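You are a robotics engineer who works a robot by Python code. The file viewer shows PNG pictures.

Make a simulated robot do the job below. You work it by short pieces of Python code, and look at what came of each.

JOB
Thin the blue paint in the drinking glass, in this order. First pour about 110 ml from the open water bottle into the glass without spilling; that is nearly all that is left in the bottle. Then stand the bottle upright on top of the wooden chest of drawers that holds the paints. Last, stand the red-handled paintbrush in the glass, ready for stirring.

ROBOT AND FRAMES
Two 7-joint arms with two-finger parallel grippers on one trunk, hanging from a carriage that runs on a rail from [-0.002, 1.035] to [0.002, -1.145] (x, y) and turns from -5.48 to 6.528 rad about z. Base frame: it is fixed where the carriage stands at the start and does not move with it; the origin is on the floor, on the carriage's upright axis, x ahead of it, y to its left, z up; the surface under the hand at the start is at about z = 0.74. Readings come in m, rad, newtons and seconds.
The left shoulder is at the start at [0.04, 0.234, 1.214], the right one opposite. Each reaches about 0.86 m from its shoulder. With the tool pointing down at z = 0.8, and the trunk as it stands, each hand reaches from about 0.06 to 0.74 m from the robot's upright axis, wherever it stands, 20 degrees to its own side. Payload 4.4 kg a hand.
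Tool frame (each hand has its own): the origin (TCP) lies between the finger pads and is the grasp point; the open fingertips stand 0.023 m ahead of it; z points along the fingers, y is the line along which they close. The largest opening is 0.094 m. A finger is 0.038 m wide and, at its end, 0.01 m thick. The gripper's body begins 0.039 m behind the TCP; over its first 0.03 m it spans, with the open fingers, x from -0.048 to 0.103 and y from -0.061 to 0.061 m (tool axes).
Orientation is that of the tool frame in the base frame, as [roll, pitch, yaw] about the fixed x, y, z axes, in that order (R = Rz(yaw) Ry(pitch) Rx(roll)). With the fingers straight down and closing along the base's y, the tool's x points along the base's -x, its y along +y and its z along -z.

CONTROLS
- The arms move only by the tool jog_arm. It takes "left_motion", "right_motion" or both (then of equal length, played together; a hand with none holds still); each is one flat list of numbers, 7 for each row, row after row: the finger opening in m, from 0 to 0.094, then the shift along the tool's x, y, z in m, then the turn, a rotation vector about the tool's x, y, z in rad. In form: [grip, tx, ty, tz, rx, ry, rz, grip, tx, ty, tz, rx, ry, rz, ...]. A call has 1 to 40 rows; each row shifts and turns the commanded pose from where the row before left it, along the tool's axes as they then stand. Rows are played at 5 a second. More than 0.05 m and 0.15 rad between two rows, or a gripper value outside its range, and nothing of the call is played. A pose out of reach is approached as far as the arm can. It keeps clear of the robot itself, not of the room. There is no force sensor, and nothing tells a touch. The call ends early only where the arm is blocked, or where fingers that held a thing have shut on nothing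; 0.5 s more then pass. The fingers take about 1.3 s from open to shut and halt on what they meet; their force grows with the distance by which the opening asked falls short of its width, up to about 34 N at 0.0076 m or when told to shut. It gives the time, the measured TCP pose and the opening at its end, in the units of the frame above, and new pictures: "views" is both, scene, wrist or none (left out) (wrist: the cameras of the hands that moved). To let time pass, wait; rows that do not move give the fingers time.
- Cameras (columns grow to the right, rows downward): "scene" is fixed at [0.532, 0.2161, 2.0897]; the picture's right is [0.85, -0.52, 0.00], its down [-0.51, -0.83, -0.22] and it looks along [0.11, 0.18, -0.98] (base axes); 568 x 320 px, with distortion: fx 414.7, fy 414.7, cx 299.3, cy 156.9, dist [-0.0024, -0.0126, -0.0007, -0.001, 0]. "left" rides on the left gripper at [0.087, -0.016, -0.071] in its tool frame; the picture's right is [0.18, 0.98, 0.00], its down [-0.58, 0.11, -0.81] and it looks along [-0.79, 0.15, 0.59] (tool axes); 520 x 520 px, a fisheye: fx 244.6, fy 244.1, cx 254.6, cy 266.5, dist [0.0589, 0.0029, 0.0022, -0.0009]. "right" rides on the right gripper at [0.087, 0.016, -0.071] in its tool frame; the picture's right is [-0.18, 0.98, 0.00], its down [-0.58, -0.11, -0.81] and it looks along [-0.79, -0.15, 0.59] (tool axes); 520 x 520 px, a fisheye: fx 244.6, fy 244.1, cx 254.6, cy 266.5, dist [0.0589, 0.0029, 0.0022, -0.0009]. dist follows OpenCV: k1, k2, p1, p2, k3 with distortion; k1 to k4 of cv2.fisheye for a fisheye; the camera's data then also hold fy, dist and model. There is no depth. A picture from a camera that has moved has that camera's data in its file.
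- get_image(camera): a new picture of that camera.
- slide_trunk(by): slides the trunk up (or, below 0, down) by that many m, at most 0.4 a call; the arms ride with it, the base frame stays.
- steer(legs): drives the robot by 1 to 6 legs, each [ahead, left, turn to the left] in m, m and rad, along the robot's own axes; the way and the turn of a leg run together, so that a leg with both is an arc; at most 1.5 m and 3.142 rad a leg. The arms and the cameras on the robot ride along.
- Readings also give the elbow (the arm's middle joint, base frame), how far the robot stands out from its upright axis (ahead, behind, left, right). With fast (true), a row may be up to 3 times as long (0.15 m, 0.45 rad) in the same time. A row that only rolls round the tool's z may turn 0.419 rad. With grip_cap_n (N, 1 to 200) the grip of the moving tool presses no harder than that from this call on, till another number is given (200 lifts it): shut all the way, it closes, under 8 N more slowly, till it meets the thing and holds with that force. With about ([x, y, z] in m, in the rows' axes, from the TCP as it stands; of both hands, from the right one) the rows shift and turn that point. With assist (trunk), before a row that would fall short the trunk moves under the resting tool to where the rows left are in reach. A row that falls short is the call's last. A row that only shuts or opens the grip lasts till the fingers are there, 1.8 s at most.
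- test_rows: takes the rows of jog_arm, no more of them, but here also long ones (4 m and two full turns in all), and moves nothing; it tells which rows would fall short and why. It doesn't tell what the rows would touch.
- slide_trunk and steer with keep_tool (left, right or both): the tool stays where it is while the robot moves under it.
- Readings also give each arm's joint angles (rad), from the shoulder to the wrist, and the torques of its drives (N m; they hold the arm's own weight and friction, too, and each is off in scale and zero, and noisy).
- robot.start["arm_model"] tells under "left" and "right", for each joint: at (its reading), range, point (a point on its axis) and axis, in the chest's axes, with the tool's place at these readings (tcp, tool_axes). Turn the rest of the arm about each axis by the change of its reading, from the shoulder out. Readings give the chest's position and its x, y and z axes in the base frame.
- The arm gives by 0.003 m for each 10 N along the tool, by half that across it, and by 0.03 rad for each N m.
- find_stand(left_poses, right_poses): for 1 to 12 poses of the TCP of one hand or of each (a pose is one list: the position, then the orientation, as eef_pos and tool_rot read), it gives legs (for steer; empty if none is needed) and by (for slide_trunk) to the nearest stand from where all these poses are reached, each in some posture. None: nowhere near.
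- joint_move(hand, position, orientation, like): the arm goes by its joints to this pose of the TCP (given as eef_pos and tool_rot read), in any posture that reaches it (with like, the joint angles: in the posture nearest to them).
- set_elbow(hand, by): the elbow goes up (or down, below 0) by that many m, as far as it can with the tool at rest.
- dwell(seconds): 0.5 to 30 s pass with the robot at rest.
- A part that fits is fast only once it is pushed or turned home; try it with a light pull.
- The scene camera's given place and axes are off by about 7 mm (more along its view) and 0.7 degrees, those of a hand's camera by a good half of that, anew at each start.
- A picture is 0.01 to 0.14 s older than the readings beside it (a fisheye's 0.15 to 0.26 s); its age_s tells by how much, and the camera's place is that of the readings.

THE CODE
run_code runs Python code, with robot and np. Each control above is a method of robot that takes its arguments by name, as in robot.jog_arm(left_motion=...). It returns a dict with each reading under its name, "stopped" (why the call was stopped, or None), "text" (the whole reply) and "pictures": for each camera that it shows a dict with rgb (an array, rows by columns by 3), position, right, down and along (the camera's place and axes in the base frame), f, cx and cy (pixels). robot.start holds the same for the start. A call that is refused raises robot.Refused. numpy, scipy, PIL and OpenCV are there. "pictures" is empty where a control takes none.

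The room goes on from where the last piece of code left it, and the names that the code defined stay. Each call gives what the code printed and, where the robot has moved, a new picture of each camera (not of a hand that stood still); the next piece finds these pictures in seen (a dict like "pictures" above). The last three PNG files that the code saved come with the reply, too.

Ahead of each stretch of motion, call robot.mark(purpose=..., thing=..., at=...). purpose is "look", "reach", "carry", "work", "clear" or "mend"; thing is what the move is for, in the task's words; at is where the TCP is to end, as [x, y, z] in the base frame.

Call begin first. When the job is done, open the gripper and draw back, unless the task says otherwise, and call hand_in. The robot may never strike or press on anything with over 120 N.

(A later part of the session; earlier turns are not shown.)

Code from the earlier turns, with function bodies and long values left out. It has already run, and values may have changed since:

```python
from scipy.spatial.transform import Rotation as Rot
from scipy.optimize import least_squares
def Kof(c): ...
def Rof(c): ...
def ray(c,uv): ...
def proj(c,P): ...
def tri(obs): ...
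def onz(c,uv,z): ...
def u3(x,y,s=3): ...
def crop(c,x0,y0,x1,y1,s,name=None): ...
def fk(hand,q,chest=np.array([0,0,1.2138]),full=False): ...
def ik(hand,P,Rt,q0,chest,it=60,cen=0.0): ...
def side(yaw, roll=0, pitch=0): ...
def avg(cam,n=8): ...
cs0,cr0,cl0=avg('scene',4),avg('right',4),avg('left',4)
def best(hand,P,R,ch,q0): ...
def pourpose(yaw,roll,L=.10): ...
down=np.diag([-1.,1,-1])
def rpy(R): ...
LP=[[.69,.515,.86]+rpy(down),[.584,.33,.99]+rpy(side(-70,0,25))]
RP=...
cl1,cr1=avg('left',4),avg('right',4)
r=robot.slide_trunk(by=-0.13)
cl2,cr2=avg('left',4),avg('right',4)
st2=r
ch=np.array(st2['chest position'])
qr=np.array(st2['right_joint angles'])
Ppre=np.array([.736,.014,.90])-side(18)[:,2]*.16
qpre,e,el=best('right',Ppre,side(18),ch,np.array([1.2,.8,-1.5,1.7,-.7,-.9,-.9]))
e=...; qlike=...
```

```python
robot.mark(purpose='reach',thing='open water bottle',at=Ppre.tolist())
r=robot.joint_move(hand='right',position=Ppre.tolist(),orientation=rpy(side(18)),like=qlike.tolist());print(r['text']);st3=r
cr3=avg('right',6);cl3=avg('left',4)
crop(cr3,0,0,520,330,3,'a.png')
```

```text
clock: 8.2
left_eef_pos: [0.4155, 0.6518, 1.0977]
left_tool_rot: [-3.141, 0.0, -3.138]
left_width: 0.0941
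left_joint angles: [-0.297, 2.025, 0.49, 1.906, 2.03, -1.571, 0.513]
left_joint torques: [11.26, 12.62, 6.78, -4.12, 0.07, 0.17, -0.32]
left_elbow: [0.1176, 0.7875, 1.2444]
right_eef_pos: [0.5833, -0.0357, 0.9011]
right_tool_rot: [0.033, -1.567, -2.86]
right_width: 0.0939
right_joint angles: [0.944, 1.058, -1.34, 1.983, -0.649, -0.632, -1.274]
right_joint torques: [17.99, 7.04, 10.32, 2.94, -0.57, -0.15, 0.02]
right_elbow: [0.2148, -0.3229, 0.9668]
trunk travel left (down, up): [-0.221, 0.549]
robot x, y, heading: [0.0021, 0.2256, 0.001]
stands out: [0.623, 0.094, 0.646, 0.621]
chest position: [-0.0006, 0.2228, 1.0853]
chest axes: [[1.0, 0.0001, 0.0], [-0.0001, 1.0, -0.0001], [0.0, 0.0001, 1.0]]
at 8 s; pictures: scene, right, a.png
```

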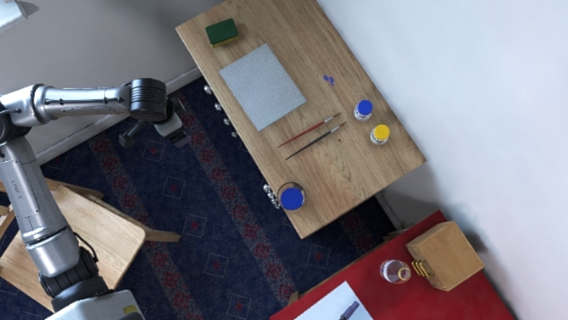

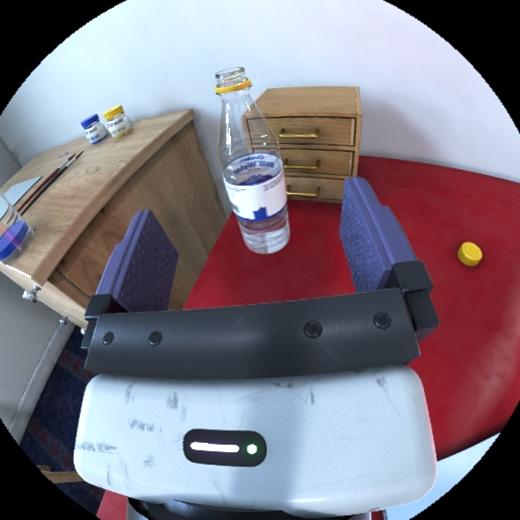

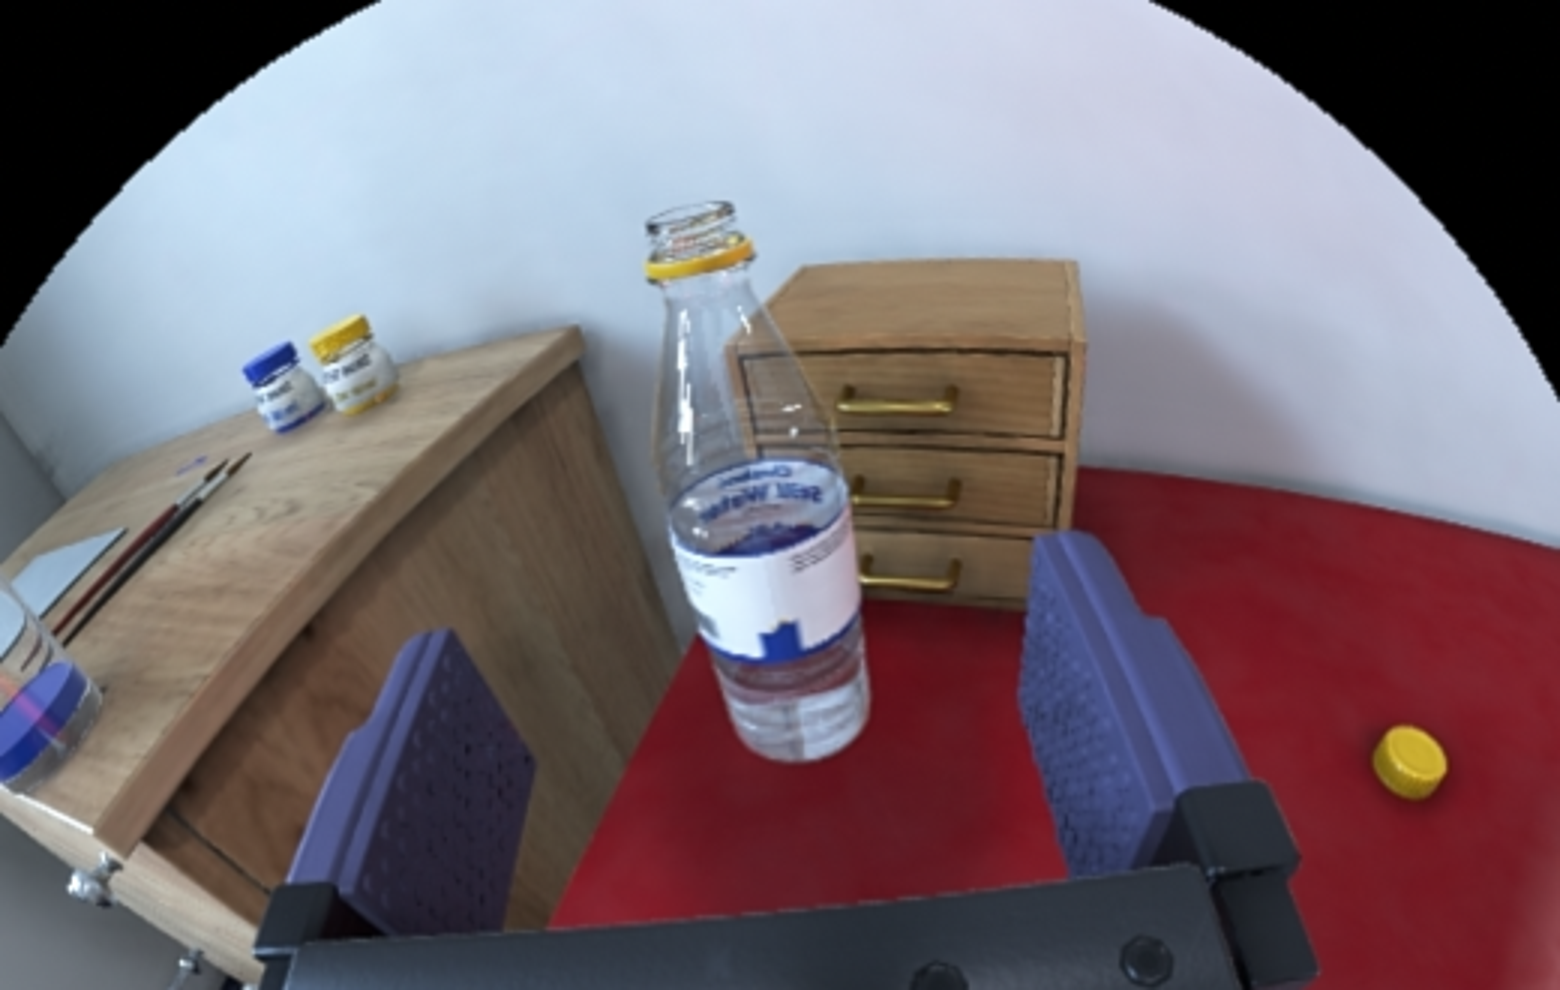

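```python
V={'s':('scene',cs0),'r0':('right',cr0),'l0':('left',cl0),'r1':('right',cr1),'l1':('left',cl1),'r2':('right',cr2),'l2':('left',cl2),'r3':('right',cr3)}
O={
'FR':dict(s=(905,714),l0=(447,402),r1=(733,274),r2=(722,333),l1=(166,400),l2=(54,500),r3=(95,832)),
'FL':dict(s=(527,84),l0=(1388,608),l1=(1222,546),l2=(1295,660)),
'BR':dict(s=(1279,483),l0=(498,797),r1=(823,729),r2=(828,834),r3=(578,324)),
'BL':dict(r1=(1475,663),r2=(1531,746)),
'redend':dict(s=(833,442),r0=(1389,357),l0=(830,546),r1=(1138,349),r2=(1219,431),l1=(524,506)),
'redtip':dict(s=(1022,339),r0=(1311,583),l0=(762,746),l1=(526,721),l2=(495,836),r3=(227,460)),
'blkend':dict(s=(857,479),r0=(1342,354),l0=(767,537),r1=(1077,350),r2=(1148,432),l1=(462,502)),
'blktip':dict(s=(1040,367),r0=(1281,584),l0=(726,741),l1=(490,715),l2=(454,833),r3=(251,452)),
'p1':dict(s=(777,395),r0=(1467,336),l0=(935,540),r1=(1235,318),r2=(1335,395),l1=(627,491),l2=(594,609)),
'p2':dict(s=(920,304),r0=(1407,518),l0=(875,707),r1=(1203,523),r2=(1271,623),l1=(624,674),l2=(602,796),r3=(126,528)),
'p3':dict(s=(657,214),l0=(1201,596),r1=(1483,327),l1=(962,536),l2=(998,656)),
'p4':dict(s=(798,129),r1=(1424,511),r2=(1505,602),l1=(897,701),l2=(912,822)),
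'bluecap':dict(s=(1096,320),r0=(1283,666),l0=(715,820),l1=(484,796)),
'yelcap':dict(s=(1146,394),l0=(620,811),r1=(970,697),r2=(998,818)),
'cap':dict(r0=(494,528),l0=(70,538),r1=(319,579),r2=(267,661),r3=(1413,754)),
'dp1':dict(s=(1037,843),r0=(799,295),l0=(292,395),r1=(535,354),r2=(490,419),l1=(93,403)),
'dp2':dict(r0=(622,346),l0=(158,410),r1=(393,413),r2=(331,486)),
'dp3':dict(r0=(727,27),l0=(236,142),r1=(428,117),r2=(346,137)),
'dp4':dict(r0=(523,97),r1=(272,206),r2=(177,249)),
'boxFR':dict(s=(1342,874),r0=(667,637),r3=(1086,342)),
'boxBR':dict(s=(1455,797),r0=(702,737),l1=(55,745),r3=(1077,261)),
'boxBL':dict(s=(1361,662),r0=(853,717),r1=(631,746),r2=(613,856),l1=(148,756),l2=(97,855),r3=(803,266)),
'boxFL':dict(r1=(583,656),r2=(558,769),l1=(94,677),l2=(30,780),r3=(728,345)),
'mouth':dict(s=(1215,822),r0=(779,586),l0=(176,677),r3=(689,216)),
'rim':dict(s=(874,588),r0=(1289,331),l0=(587,531),r1=(936,341),r2=(989,440),l1=(246,510),l2=(135,653)),
}
O={k:{v:u3(*p) for v,p in d.items()} for k,d in O.items()}
planes=[['FR','FL','BR','BL'],['p1','p2','p3','p4'],['dp1','dp2','dp3','dp4'],['boxFR','boxBR','boxBL','boxFL']]
def adj(c,x):
    c=dict(c);R=Rof(c);c['position']=np.array(c['position'])+R@x[:3];R=R@Rot.from_rotvec(x[3:6]).as_matrix()
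    c['right'],c['down'],c['along']=R.T;return c
CAL={}
def BA(verbose=True):
    names=list(O);vs=list(V);cams=['scene','right','left']
    X0=np.array([tri([(V[v][1],p) for v,p in O[k].items()])[0] for k in names])
    idx={v:[i for i,k in enumerate(names) if v in O[k]] for v in vs}
    uv={v:np.array([O[names[i]][v] for i in idx[v]]) for v in vs}
    def un(x): return x[:18].reshape(3,6),x[18:18+6*len(vs)].reshape(-1,6),x[18+6*len(vs):].reshape(-1,3)
    def res(x):
        m,pv,X=un(x);out=[]
        for j,v in enumerate(vs):
            if not idx[v]: continue
            c=adj(V[v][1],m[cams.index(V[v][0])]+pv[j]);out.append(((proj(c,X[idx[v]])-uv[v])/0.45).ravel())
        out.append((m/np.array([[.005,.005,.01]+[.009]*3,[.003]*3+[.005]*3,[.003]*3+[.005]*3])).ravel())
        out.append((pv/np.array([.0007]*3+[.0015]*3)).ravel())
        for pl in planes:
            z=X[[names.index(k) for k in pl],2];out.append((z-z.mean())/.0007)
        return np.concatenate(out)
    r=least_squares(res,np.r_[np.zeros(18+6*len(vs)),X0.ravel()],loss='soft_l1',f_scale=2,x_scale=.001)
    m,pv,X=un(r.x);cov=np.linalg.inv(r.jac.T@r.jac);sm,_,sX=un(np.sqrt(np.diag(cov)))
    for i,k in enumerate(cams): CAL[k]=m[i];print(k,m[i],sm[i])
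    global PX,VC
    PX=dict(zip(names,X));VC={v:adj(V[v][1],m[cams.index(V[v][0])]+pv[j]) for j,v in enumerate(vs)}
    print('rms',np.sqrt(np.mean(r.fun**2)))
    if verbose:
        for i,k in enumerate(names): print(k,X[i],sX[i],'maxres',round(max(np.abs(proj(VC[v],X[i])[0]-p).max() for v,p in O[k].items()),1))
BA()
crop(cr3,200,55,310,265,7,'a.png');crop(cr2,280,90,375,185,11,'b.png');crop(cl3,10,150,105,245,11,'c.png')
```

```text
scene [-0.0028  0.0012  0.0007  0.0034 -0.0059  0.0024] [0.0039 0.0039 0.0031 0.0034 0.0034 0.0028]
right [0.0007 0.0021 0.0012 0.0044 0.0062 0.004 ] [0.0009 0.0009 0.0021 0.0018 0.0014 0.0022]
left [ 0.0038  0.002  -0.     -0.0092 -0.0009  0.0019] [0.0015 0.0015 0.0021 0.0023 0.0019 0.0022]
rms 0.5072359095797923
FR [0.5456 0.2481 0.8483] [0.0017 0.0009 0.0019] maxres 0.8
FL [0.5441 1.0452 0.8485] [0.0026 0.0032 0.0021] maxres 0.5
BR [0.9915 0.247  0.8489] [0.0026 0.0012 0.002 ] maxres 0.3
BL [0.9919 1.0498 0.8486] [0.0043 0.0046 0.0021] maxres 0.1
redend [0.6256 0.5203 0.8502] [0.002  0.0014 0.0023] maxres 0.5
redtip [0.8485 0.5115 0.8579] [0.0023 0.0015 0.0021] maxres 0.5
blkend [0.6258 0.4742 0.85  ] [0.0019 0.0013 0.0023] maxres 0.4
blktip [0.8487 0.4767 0.8576] [0.0023 0.0014 0.0021] maxres 0.4
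p1 [0.6009 0.5932 0.8535] [0.0019 0.0015 0.0021] maxres 0.2
p2 [0.7795 0.6006 0.8539] [0.0022 0.0016 0.0021] maxres 0.5
p3 [0.5919 0.8318 0.8536] [0.0022 0.0022 0.0022] maxres 0.4
p4 [0.7709 0.84   0.8538] [0.0025 0.0023 0.0022] maxres 0.3
bluecap [0.9091 0.4763 0.9063] [0.0026 0.0015 0.0023] maxres 0.4
yelcap [0.9085 0.3865 0.9075] [0.0029 0.0013 0.0025] maxres 0.4
cap [ 0.7458 -0.2534  0.7509] [0.0031 0.0026 0.0035] maxres 0.5
dp1 [0.5968 0.0659 0.7389] [0.0019 0.001  0.0025] maxres 0.4
dp2 [ 0.6087 -0.0821  0.7387] [0.0021 0.0014 0.0026] maxres 0.3
dp3 [0.3877 0.0516 0.7387] [0.0018 0.0012 0.0025] maxres 0.4
dp4 [ 0.3988 -0.0975  0.7388] [0.0019 0.0015 0.0026] maxres 0.2
boxFR [ 0.8157 -0.0885  0.8798] [0.0024 0.001  0.0019] maxres 0.6
boxBR [ 0.9466 -0.0886  0.8797] [0.0027 0.0011 0.002 ] maxres 0.2
boxBL [0.9451 0.0597 0.88  ] [0.0025 0.001  0.0019] maxres 0.5
boxFL [0.818  0.0589 0.8799] [0.0022 0.0009 0.0019] maxres 0.9
mouth [0.7289 0.0227 0.9513] [0.002  0.0008 0.0017] maxres 0.5
rim [0.5794 0.3589 0.938 ] [0.0017 0.001  0.0019] maxres 0.4
at 8 s; pictures: a.png, b.png, c.png
```

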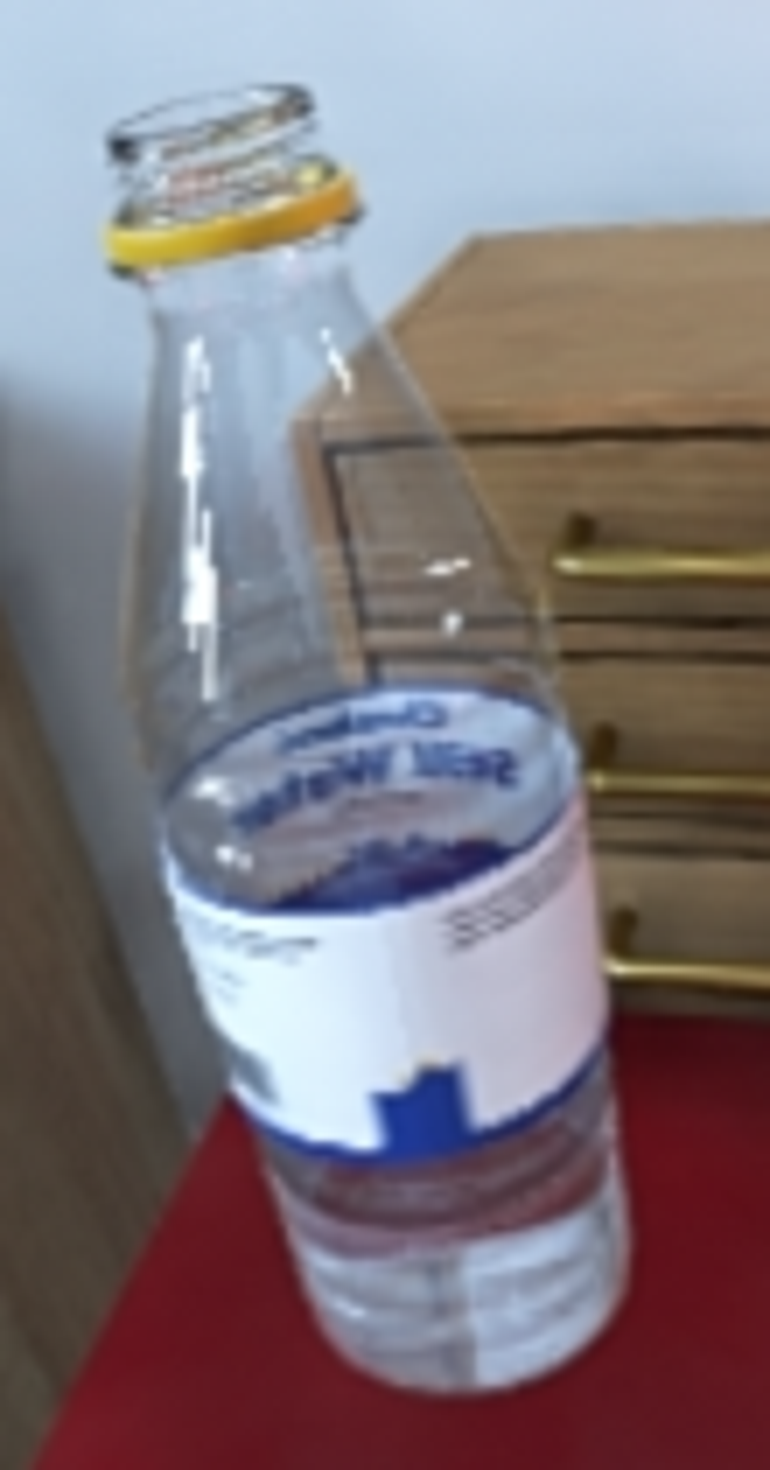

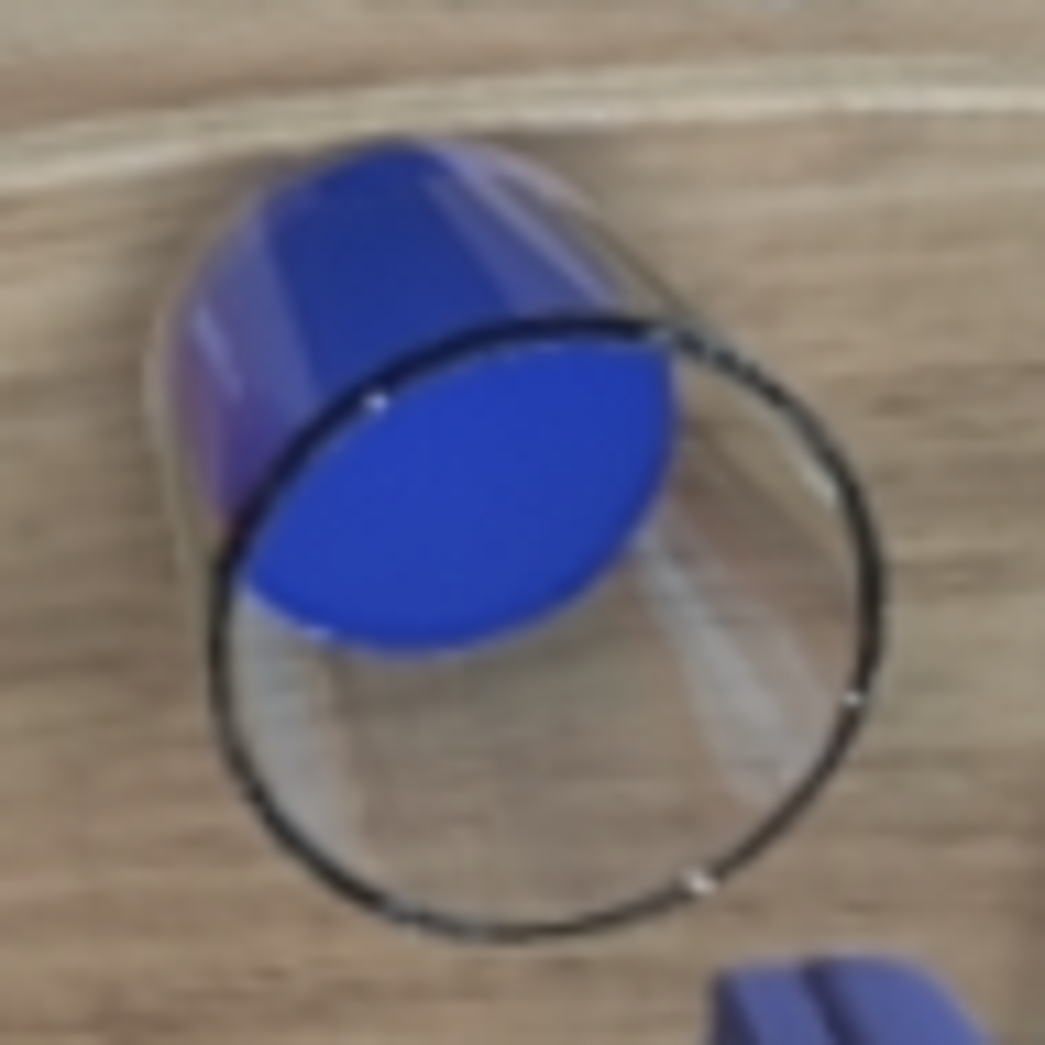

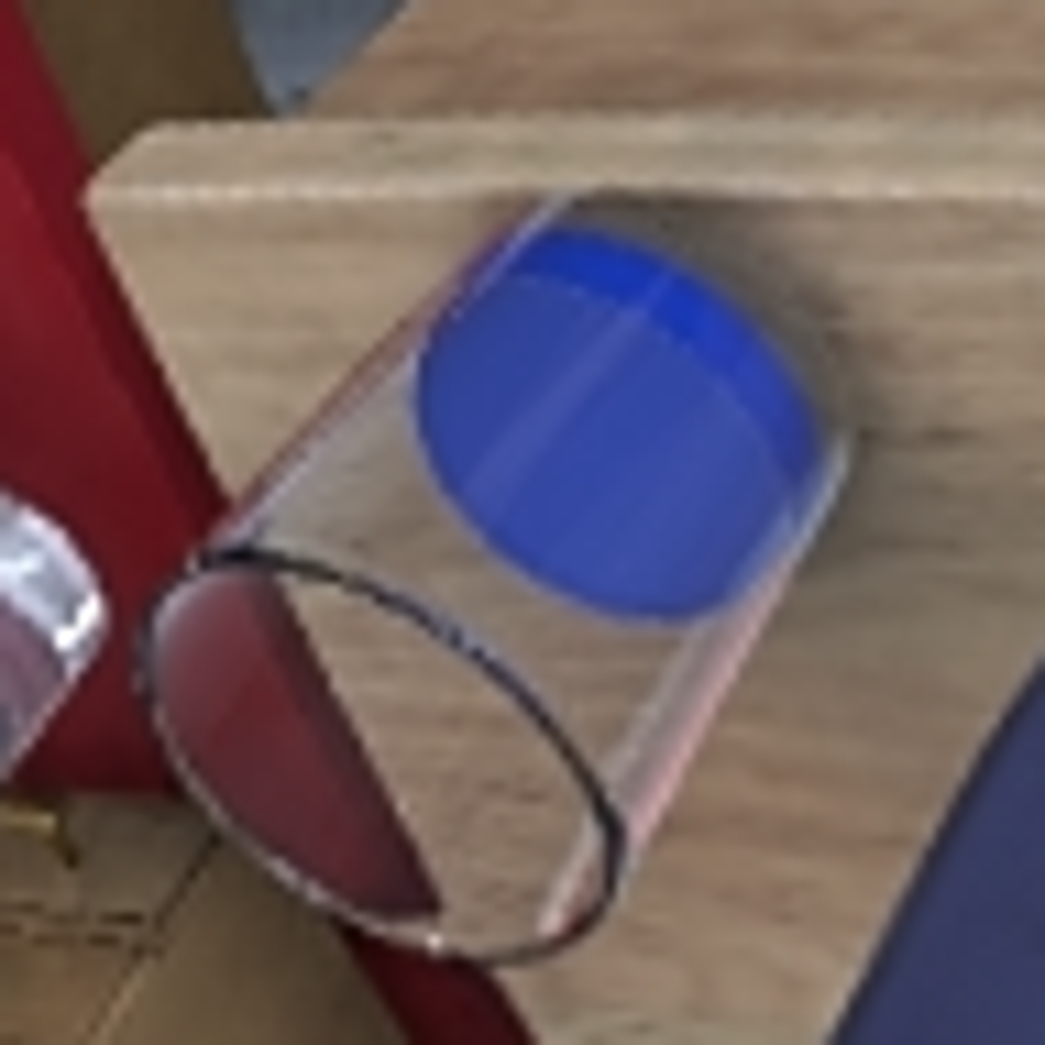

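```python
def cp(x0,y0,s,L): return [np.array([x0,y0])+u3(x,y,s) for x,y in L]
def circ_res(c,uvs,cx,cy,z,r):
    th=np.linspace(0,2*np.pi,720);C=proj(c,np.c_[cx+r*np.cos(th),cy+r*np.sin(th),0*th+z]);out=[]
    for p in uvs:
        i=min(np.argmin(((C-p)**2).sum(1)),718);t=C[i+1]-C[i];t/=np.linalg.norm(t);d=p-C[i];out.append(t[0]*d[1]-t[1]*d[0])
    return np.array(out)
def fitc(obs,x0,xy=None):
    f=lambda x:np.concatenate([circ_res(c,u,*(x if xy is None else np.r_[xy,x])) for c,u in obs])
    r=least_squares(f,x0,x_scale=.001,diff_step=1e-4);return r.x,np.sqrt(np.mean(r.fun**2)).round(2)
VC['l3']=adj(cl3,CAL['left'])
rimR=cp(280,90,11,[(570,327),(440,360),(310,445),(235,555),(220,650),(250,790),(350,885),(520,935),(700,882),(810,785),(873,610),(845,485),(770,390),(670,337)])
rimL=cp(10,150,11,[(240,555),(350,585),(455,640),(540,720),(615,850),(580,935),(510,958),(400,935),(300,885),(195,780),(145,660),(170,590)])
liqR=cp(280,90,11,[(250,592),(320,637),(410,657),(500,642),(580,603),(640,535),(673,460),(680,400)])
liqL=cp(10,150,11,[(415,390),(430,470),(470,535),(540,590),(600,615),(670,622),(740,590),(530,272),(600,288),(680,335),(745,405),(783,480)])
botL=cp(10,150,11,[(570,225),(650,242),(720,285),(785,360),(820,430)])
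print('rim both',fitc([(VC['r2'],rimR),(VC['l2'],rimL)],[.58,.359,.938,.038]))
print('rim both l3',fitc([(VC['r2'],rimR),(VC['l3'],rimL)],[.58,.359,.938,.038]))
g=fitc([(VC['r2'],rimR),(VC['l2'],rimL)],[.58,.359,.938,.038])[0]
print('liq',fitc([(VC['r2'],liqR),(VC['l2'],liqL)],[.58,.359,.87,.033]))
print('liq R',fitc([(VC['r2'],liqR)],[.87,.033],g[:2]),'L',fitc([(VC['l2'],liqL)],[.87,.033],g[:2]),'bot',fitc([(VC['l2'],botL)],[.86,.033],g[:2]))
B=PX['mouth'][:2]; c=VC['r3']
def sil(c,uv,xy):
    o,d=ray(c,uv);t=((xy-o[:2])@d[:2])/(d[:2]@d[:2]);p=o+t*d;return round(p[2],4),round(np.linalg.norm(p[:2]-xy),4)
Ls=cp(200,55,7,[(107,145),(105,240),(152,310),(150,380),(137,500),(122,620),(122,690),(140,770),(163,870),(190,975),(228,1085),(262,1170),(290,1260),(315,1330)])
Rs=cp(200,55,7,[(315,97),(360,190),(345,270),(390,345),(470,480),(535,600),(565,690),(582,770),(600,900),(610,1020),(615,1130),(630,1240)])
print([sil(c,p,B) for p in Ls]);print([sil(c,p,B) for p in Rs])
lt=cp(200,55,7,[(165,800),(220,745),(300,705),(400,685),(490,690),(560,725),(578,790),(520,855),(420,898),(300,917),(215,905),(170,860)])
print('label top',fitc([(c,lt)],[.85,.03],B))
print('label bot',fitc([(c,cp(200,55,7,[(245,1125),(300,1160),(370,1168),(460,1157),(540,1120),(605,1060)]))],[.80,.03],B))
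print('water',fitc([(c,cp(200,55,7,[(300,1250),(360,1262),(440,1255),(520,1235),(590,1195)]))],[.78,.03],B))
print('bottom',fitc([(c,cp(200,55,7,[(325,1340),(380,1378),(450,1393),(520,1383),(580,1348),(620,1295)]))],[.74,.03],B))
print('mouth',fitc([(c,cp(200,55,7,[(108,140),(150,110),(210,92),(280,84),(314,98),(270,130),(200,150),(130,160)]))],[.95,.013],B))
from PIL import ImageDraw
def overlay(c,box,s,circs,name,pts=()):
    im=crop(c,*box,s);d=ImageDraw.Draw(im);th=np.linspace(0,2*np.pi,50)
    for cx,cy,z,r in circs:
        for p in (proj(c,np.c_[cx+r*np.cos(th),cy+r*np.sin(th),0*th+z])-box[:2]+.5)*s: d.ellipse([p[0]-1,p[1]-1,p[0]+1,p[1]+1],fill=(0,255,0))
    if len(pts):
        for p in (proj(c,pts)-box[:2]+.5)*s: d.ellipse([p[0]-1.5,p[1]-1.5,p[0]+1.5,p[1]+1.5],fill=(255,0,255))
    im.save(name)
crop(cr3,228,200,300,262,15,'a.png');crop(cr2,140,175,195,230,16,'b.png');crop(cl1,0,158,60,225,15,'c.png')
```

```text
rim both (array([0.5801, 0.3583, 0.9422, 0.0388]), np.float64(0.31))
rim both l3 (array([0.5799, 0.3583, 0.9418, 0.0388]), np.float64(0.28))
liq (array([0.5799, 0.3585, 0.8742, 0.0347]), np.float64(0.52))
liq R (array([0.8779, 0.0332]), np.float64(0.1)) L (array([0.8739, 0.0345]), np.float64(0.61)) bot (array([0.8608, 0.0344]), np.float64(0.13))
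[(np.float64(0.9516), np.float64(0.0123)), (np.float64(0.9401), np.float64(0.0156)), (np.float64(0.9297), np.float64(0.0123)), (np.float64(0.9208), np.float64(0.0149)), (np.float64(0.9054), np.float64(0.0207)), (np.float64(0.8895), np.float64(0.0273)), (np.float64(0.8794), np.float64(0.0302)), (np.float64(0.8664), np.float64(0.0312)), (np.float64(0.8491), np.float64(0.0325)), (np.float64(0.8293), np.float64(0.0336)), (np.float64(0.8058), np.float64(0.0334)), (np.float64(0.7853), np.float64(0.0324)), (np.float64(0.7621), np.float64(0.0326)), (np.float64(0.7419), np.float64(0.0322))]
[(np.float64(0.9514), np.float64(0.0131)), (np.float64(0.9389), np.float64(0.0162)), (np.float64(0.9291), np.float64(0.0124)), (np.float64(0.9182), np.float64(0.016)), (np.float64(0.8978), np.float64(0.0231)), (np.float64(0.8788), np.float64(0.0293)), (np.float64(0.8641), np.float64(0.0317)), (np.float64(0.8504), np.float64(0.0327)), (np.float64(0.8264), np.float64(0.0329)), (np.float64(0.8017), np.float64(0.0322)), (np.float64(0.7765), np.float64(0.0309)), (np.float64(0.748), np.float64(0.0314))]
label top (array([0.8521, 0.0326]), np.float64(0.44))
label bot (array([0.8052, 0.0344]), np.float64(0.35))
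water (array([0.7939, 0.0435]), np.float64(0.39))
bottom (array([0.7453, 0.0312]), np.float64(0.28))
mouth (array([0.9512, 0.018 ]), np.float64(0.99))
at 8 s; pictures: a.png, b.png, c.png
```

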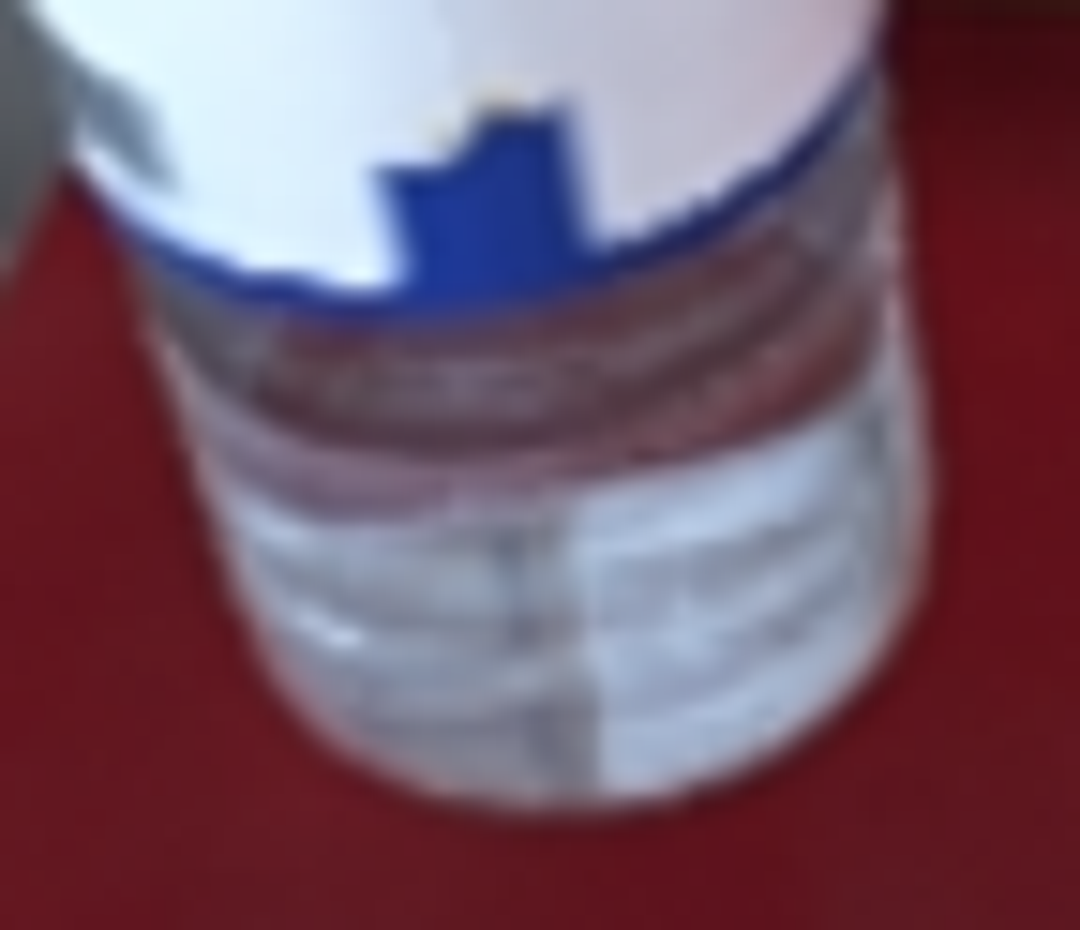

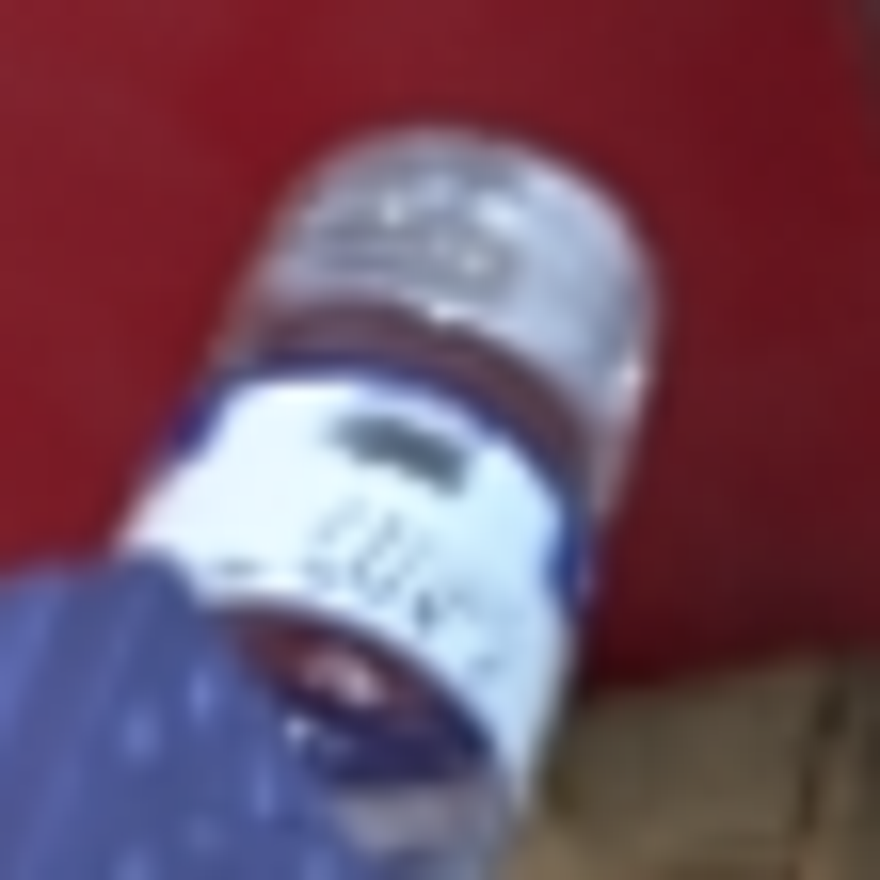

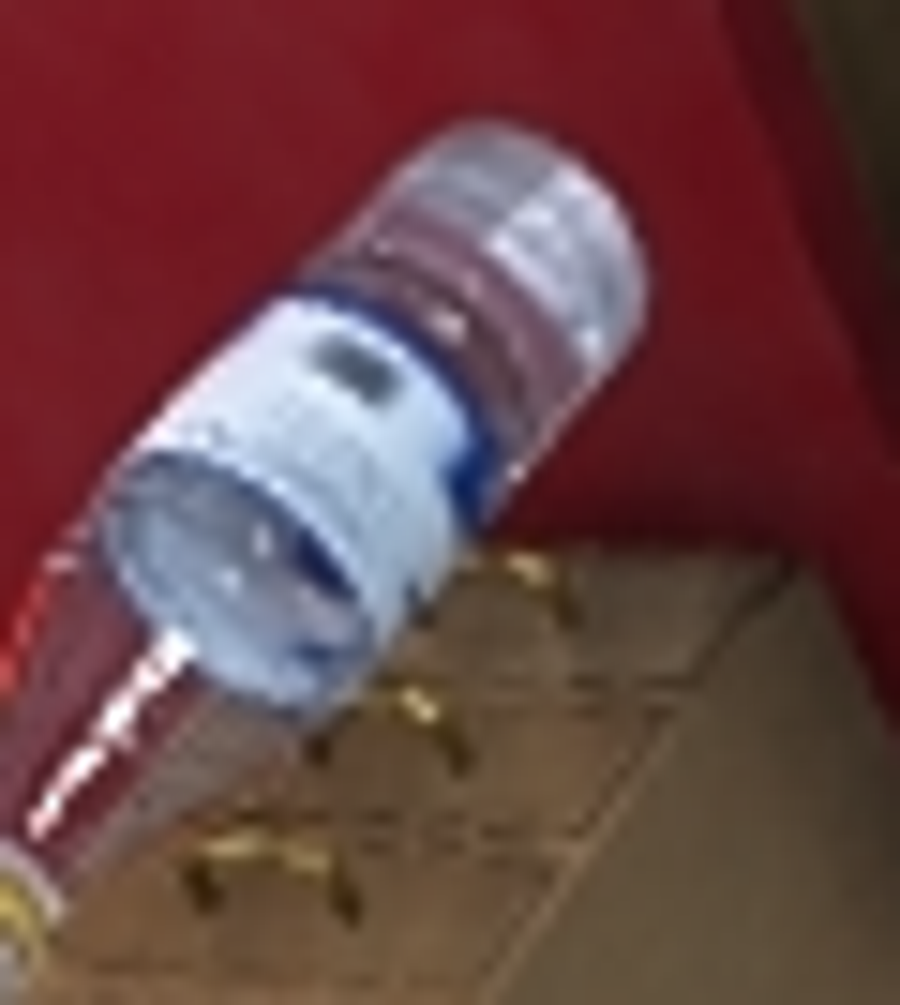

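```python
from scipy.spatial.transform import Slerp
from scipy.interpolate import CubicSpline, PchipInterpolator
LAST=st3
def pose(hand,r=None):
    r=r or LAST; return np.array(r[hand+'_eef_pos']),Rot.from_euler('xyz',r[hand+'_tool_rot']).as_matrix()
def mkrows(start,poses,grip):
    P,R=start;rows=[];gs=np.broadcast_to(grip,(len(poses),))
    for (p,Rn),g_ in zip(poses,gs):
        rows.append([g_,*(R.T@(p-P)),*Rot.from_matrix(R.T@Rn).as_rotvec()]);P,R=p,Rn
    rows=np.array(rows);assert np.linalg.norm(rows[:,1:4],axis=1).max()<.05 and np.linalg.norm(rows[:,4:],axis=1).max()<.15,(np.linalg.norm(rows[:,1:4],axis=1).max(),np.linalg.norm(rows[:,4:],axis=1).max())
    return [float(v) for v in rows.ravel()]
def ease(n): t=np.arange(1,n+1)/n; return t*t*(3-2*t)
def bez(ctrl,t):
    c=[np.array(p,float) for p in ctrl]
    while len(c)>1: c=[a+(b-a)*t for a,b in zip(c,c[1:])]
    return c[0]
def path(start,ctrl,R1,n):
    sl=Slerp([0,1],Rot.from_matrix([start[1],R1]));return [(bez([start[0]]+list(ctrl),t),sl(min(t,1)).as_matrix()) for t in ease(n)]
def brief(r,hand):
    print('t',r['clock'],'stopped',r['stopped'],'pos',r[hand+'_eef_pos'],'rot',r[hand+'_tool_rot'],'w',r[hand+'_width'],'\n q',r[hand+'_joint angles'],'tau',r[hand+'_joint torques'],'el',r[hand+'_elbow'],'chest',r['chest position'])
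def jog(hand,rows,**kw):
    global LAST
    LAST=robot.jog_arm(**{hand+'_motion':rows},**kw);brief(LAST,hand);return LAST
def err(hand,P,R):
    p,Rm=pose(hand);print(' err',p-P,Rot.from_matrix(Rm@R.T).as_rotvec())
Rg=side(18);Pg=np.array([B[0],B[1],.832])-Rg[:,2]*.003
ps=path(pose('right'),[Pg-Rg[:,2]*.085,Pg],Rg,11)
rows=mkrows(pose('right'),ps,.094)
print(robot.test_rows(right_motion=rows)['text'])
robot.mark(purpose='reach',thing='open water bottle',at=Pg.tolist())
jog('right',rows);err('right',Pg,Rg);st4=LAST
cr4=avg('right',4);c=adj(cr4,CAL['right'])
overlay(c,(60,0,460,330),3,[(*B,.8521,.0326),(*B,.805,.0326),(*B,.9513,.013),(*B,.9,.0225)],'a.png')
```

```text
every row is in reach
t 10.8 stopped None pos [0.7253, 0.0238, 0.8308] rot [-3.04, -1.563, 0.214] w 0.0939 
 q [0.965, 0.625, -1.285, 1.333, -0.901, -0.408, -1.084] tau [25.5, 3.72, 10.35, 3.98, -0.19, -0.43, -0.08] el [0.3059, -0.2028, 0.9089] chest [0.0001, 0.2237, 1.0833]
 err [-0.0008  0.002  -0.0012] [-0.0017  0.0076  0.0014]
at 11 s; pictures: scene, right, a.png
```

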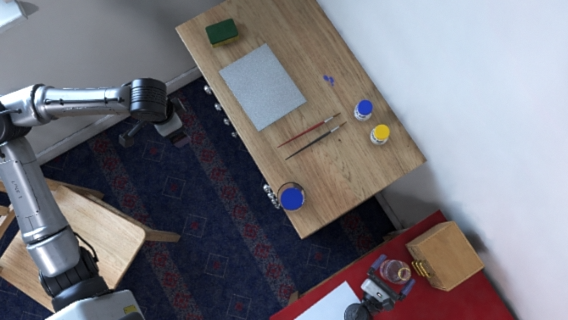

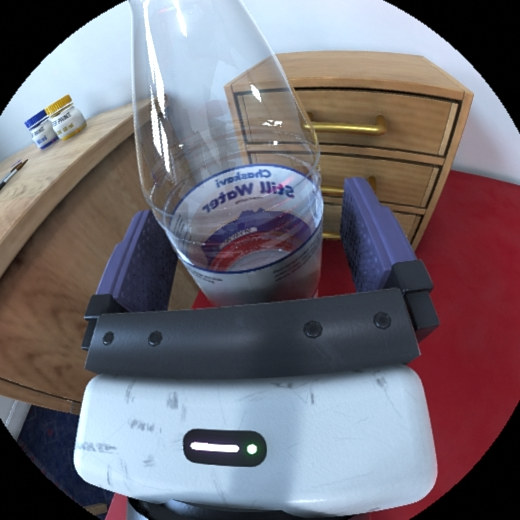

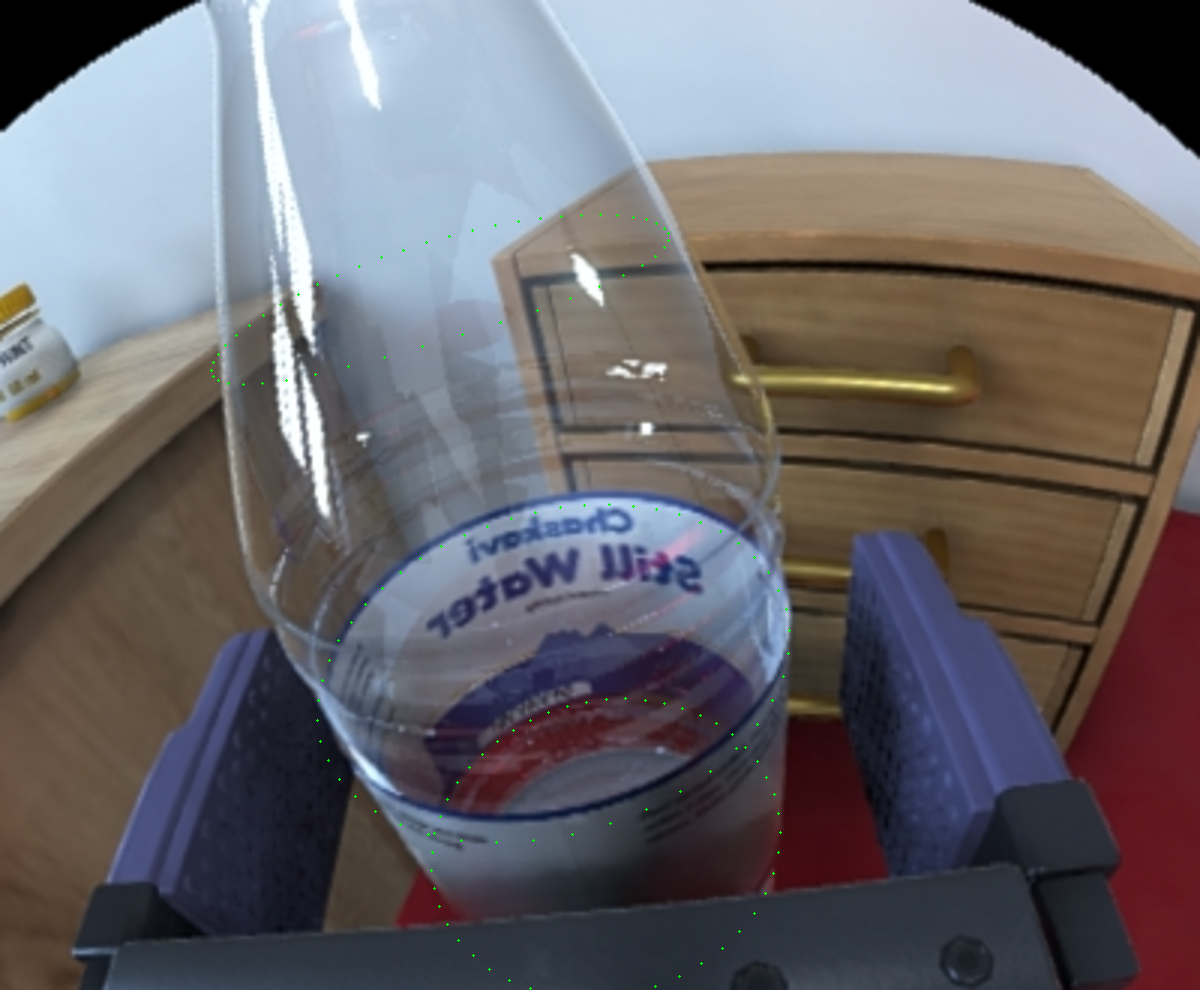

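```python
V['r4']=('right',cr4)
for k,p in dict(boxFL=(492,260),boxBR=(1090,166)).items(): O[k]['r4']=cp(60,0,3,[p])[0]
lt4=cp(60,0,3,[(335,640),(380,580),(450,532),(530,501),(600,491),(680,499),(740,527),(780,580),(783,670),(745,722),(690,762),(620,794),(540,813),(470,815),(400,797)])
BA(False);c=VC['r4']
x=fitc([(c,lt4),(VC['r3'],lt)],[*B,.852,.0326]);print(x);B2=x[0][:2]
P,R=pose('right');print('in tool',R.T@(x[0][:3]-P))
Ls=cp(60,0,3,[(213,30),(217,150),(217,300),(225,420),(238,530),(258,600)]);Rs=cp(60,0,3,[(548,0),(600,80),(650,170),(700,270),(750,365),(778,440)])
print([sil(c,p,B2) for p in Ls]);print([sil(c,p,B2) for p in Rs])
def fitz(c,u,xy,r,z0):
    s=least_squares(lambda z:circ_res(c,u,*xy,z[0],r),[z0],diff_step=1e-4);return s.x[0].round(4),np.sqrt(np.mean(s.fun**2)).round(2)
print('water far edge',fitz(c,cp(60,0,3,[(503,808),(540,778),(590,757),(640,749),(690,755)]),B2,.0305,.78))
print('label bot far',fitz(c,cp(60,0,3,[(480,742),(540,710),(620,695),(690,706)]),B2,.0325,.8))
print('water near',fitz(VC['r3'],cp(228,200,15,[(320,525),(440,520),(600,485),(740,455),(840,405)]),B2,.031,.78))
print('water r2',fitz(VC['r2'],cp(140,175,16,[(290,305),(380,300),(470,325),(550,385)]),B2,.031,.78))
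print('water l1',fitz(VC['l1'],cp(0,158,15,[(410,205),(480,245),(550,305),(585,365)]),B2,.031,.78))
crop(cr4,170,190,330,300,8,'a.png')
```

```text
scene [-0.0027  0.0014  0.002   0.0033 -0.0061  0.0032] [0.0039 0.0039 0.0029 0.0034 0.0034 0.0027]
right [0.0007 0.0019 0.0011 0.0042 0.0057 0.0046] [0.0009 0.0009 0.0021 0.0018 0.0014 0.0022]
left [ 0.0034  0.0022 -0.     -0.0095 -0.0016  0.0023] [0.0015 0.0015 0.0021 0.0023 0.0019 0.0022]
rms 0.518071190439892
(array([0.7355, 0.0245, 0.8493, 0.0342]), np.float64(0.69))
in tool [0.0186 0.0024 0.0098]
[(np.float64(0.9286), np.float64(0.0131)), (np.float64(0.9179), np.float64(0.0166)), (np.float64(0.9048), np.float64(0.0221)), (np.float64(0.8937), np.float64(0.0265)), (np.float64(0.8828), np.float64(0.0308)), (np.float64(0.8746), np.float64(0.0328))]
[(np.float64(0.9225), np.float64(0.016)), (np.float64(0.9142), np.float64(0.0191)), (np.float64(0.9049), np.float64(0.0223)), (np.float64(0.8945), np.float64(0.0258)), (np.float64(0.8842), np.float64(0.0301)), (np.float64(0.8756), np.float64(0.0327))]
water far edge (np.float64(0.7825), np.float64(0.9))
label bot far (np.float64(0.8002), np.float64(1.61))
water near (np.float64(0.774), np.float64(1.3))
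water r2 (np.float64(0.7835), np.float64(1.04))
water l1 (np.float64(0.7721), np.float64(0.62))
at 11 s; pictures: a.png
```

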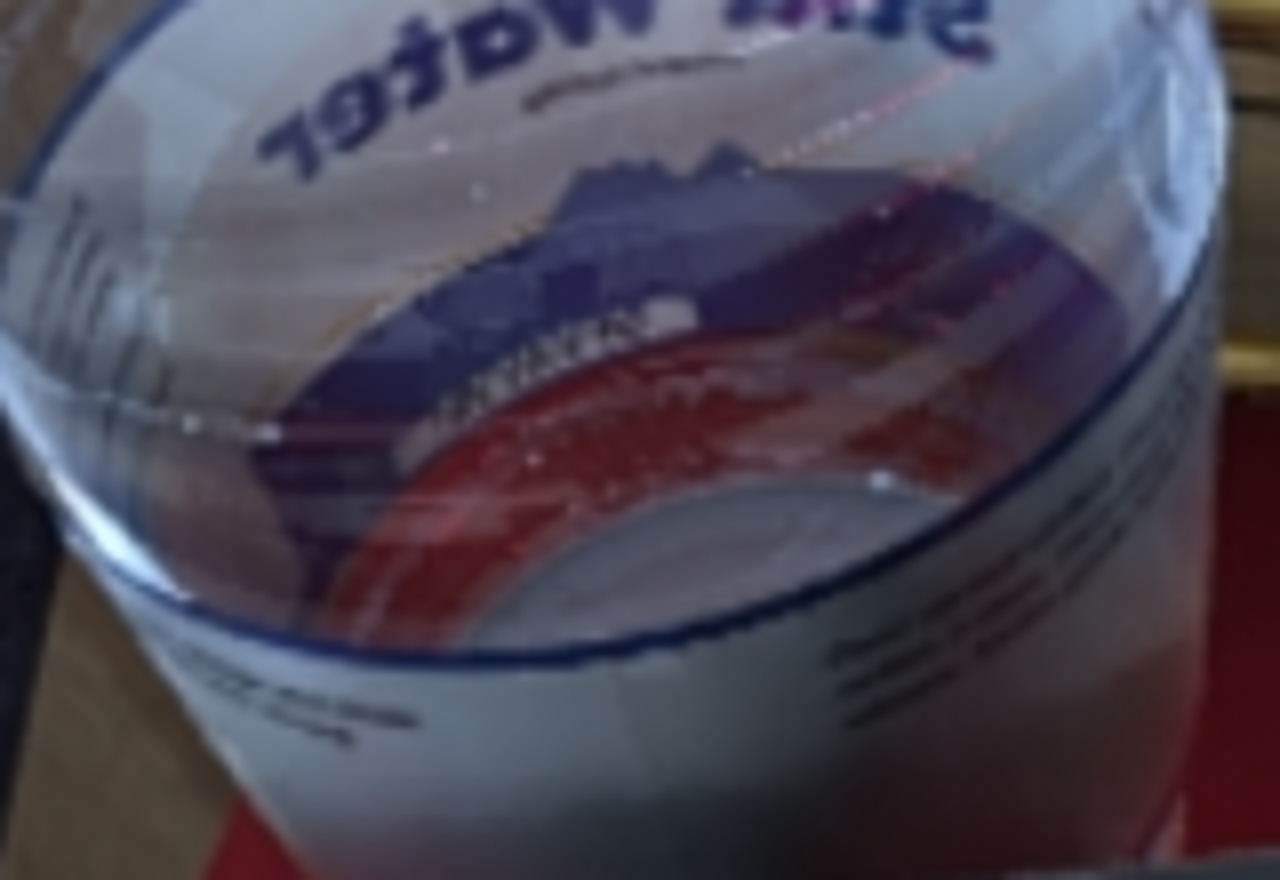

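```python
lt4=cp(170,190,8,[(20,185),(70,110),(140,35),(1200,265),(1130,360),(1030,460),(900,548),(760,610),(600,650),(450,661),(300,646),(170,600)])+cp(60,0,3,[(450,532),(530,502),(600,493),(680,500),(740,528)])
ltl1=cp(0,158,15,[(105,520),(130,462),(190,450),(260,480),(330,550),(368,630),(350,690),(290,712),(210,680),(140,605)])
ltl0=cp(35,150,10,[(303,450),(330,402),(380,392),(450,420),(505,480),(521,530),(490,575),(440,583),(370,555),(320,505)])
for obs in ([(VC['r4'],lt4),(VC['r3'],lt)],[(VC['r4'],lt4),(VC['l0'],ltl0),(VC['l1'],ltl1)],[(VC['r3'],lt),(VC['l0'],ltl0),(VC['l1'],ltl1)],[(VC['r4'],lt4),(VC['r3'],lt),(VC['l0'],ltl0),(VC['l1'],ltl1)]):
    x=fitc(obs,[*B,.852,.0326]);print(x,R.T@(x[0][:3]-P))
s=least_squares(lambda x:circ_res(VC['r4'],lt4,*x,.0328),[*B,.852],diff_step=1e-4);print(s.x,np.sqrt(np.mean(s.fun**2)),R.T@(s.x-P))
overlay(VC['r4'],(130,130,350,320),5,[tuple(x[0])],'a.png');overlay(VC['r3'],(200,55,310,265),6,[tuple(x[0]),(*x[0][:2],.9513,.013),(*x[0][:2],.742,.031)],'b.png');overlay(VC['l0'],(35,150,135,260),9,[tuple(x[0]),(*x[0][:2],.9513,.013),(*x[0][:2],.742,.031)],'c.png')
```

```text
(array([0.7352, 0.0246, 0.8493, 0.034 ]), np.float64(0.55)) [0.0186 0.0023 0.0095]
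(array([0.7315, 0.0223, 0.8528, 0.0322]), np.float64(0.41)) [0.022  0.0033 0.0052]
(array([0.7293, 0.0228, 0.8526, 0.0326]), np.float64(0.38)) [0.0219 0.0021 0.0034]
(array([0.7325, 0.0231, 0.8517, 0.0328]), np.float64(0.67)) [0.0209 0.0029 0.0065]
[0.7327 0.0229 0.8517] 0.3754537696749574 [0.021  0.0031 0.0066]
at 11 s; pictures: a.png, b.png, c.png
```

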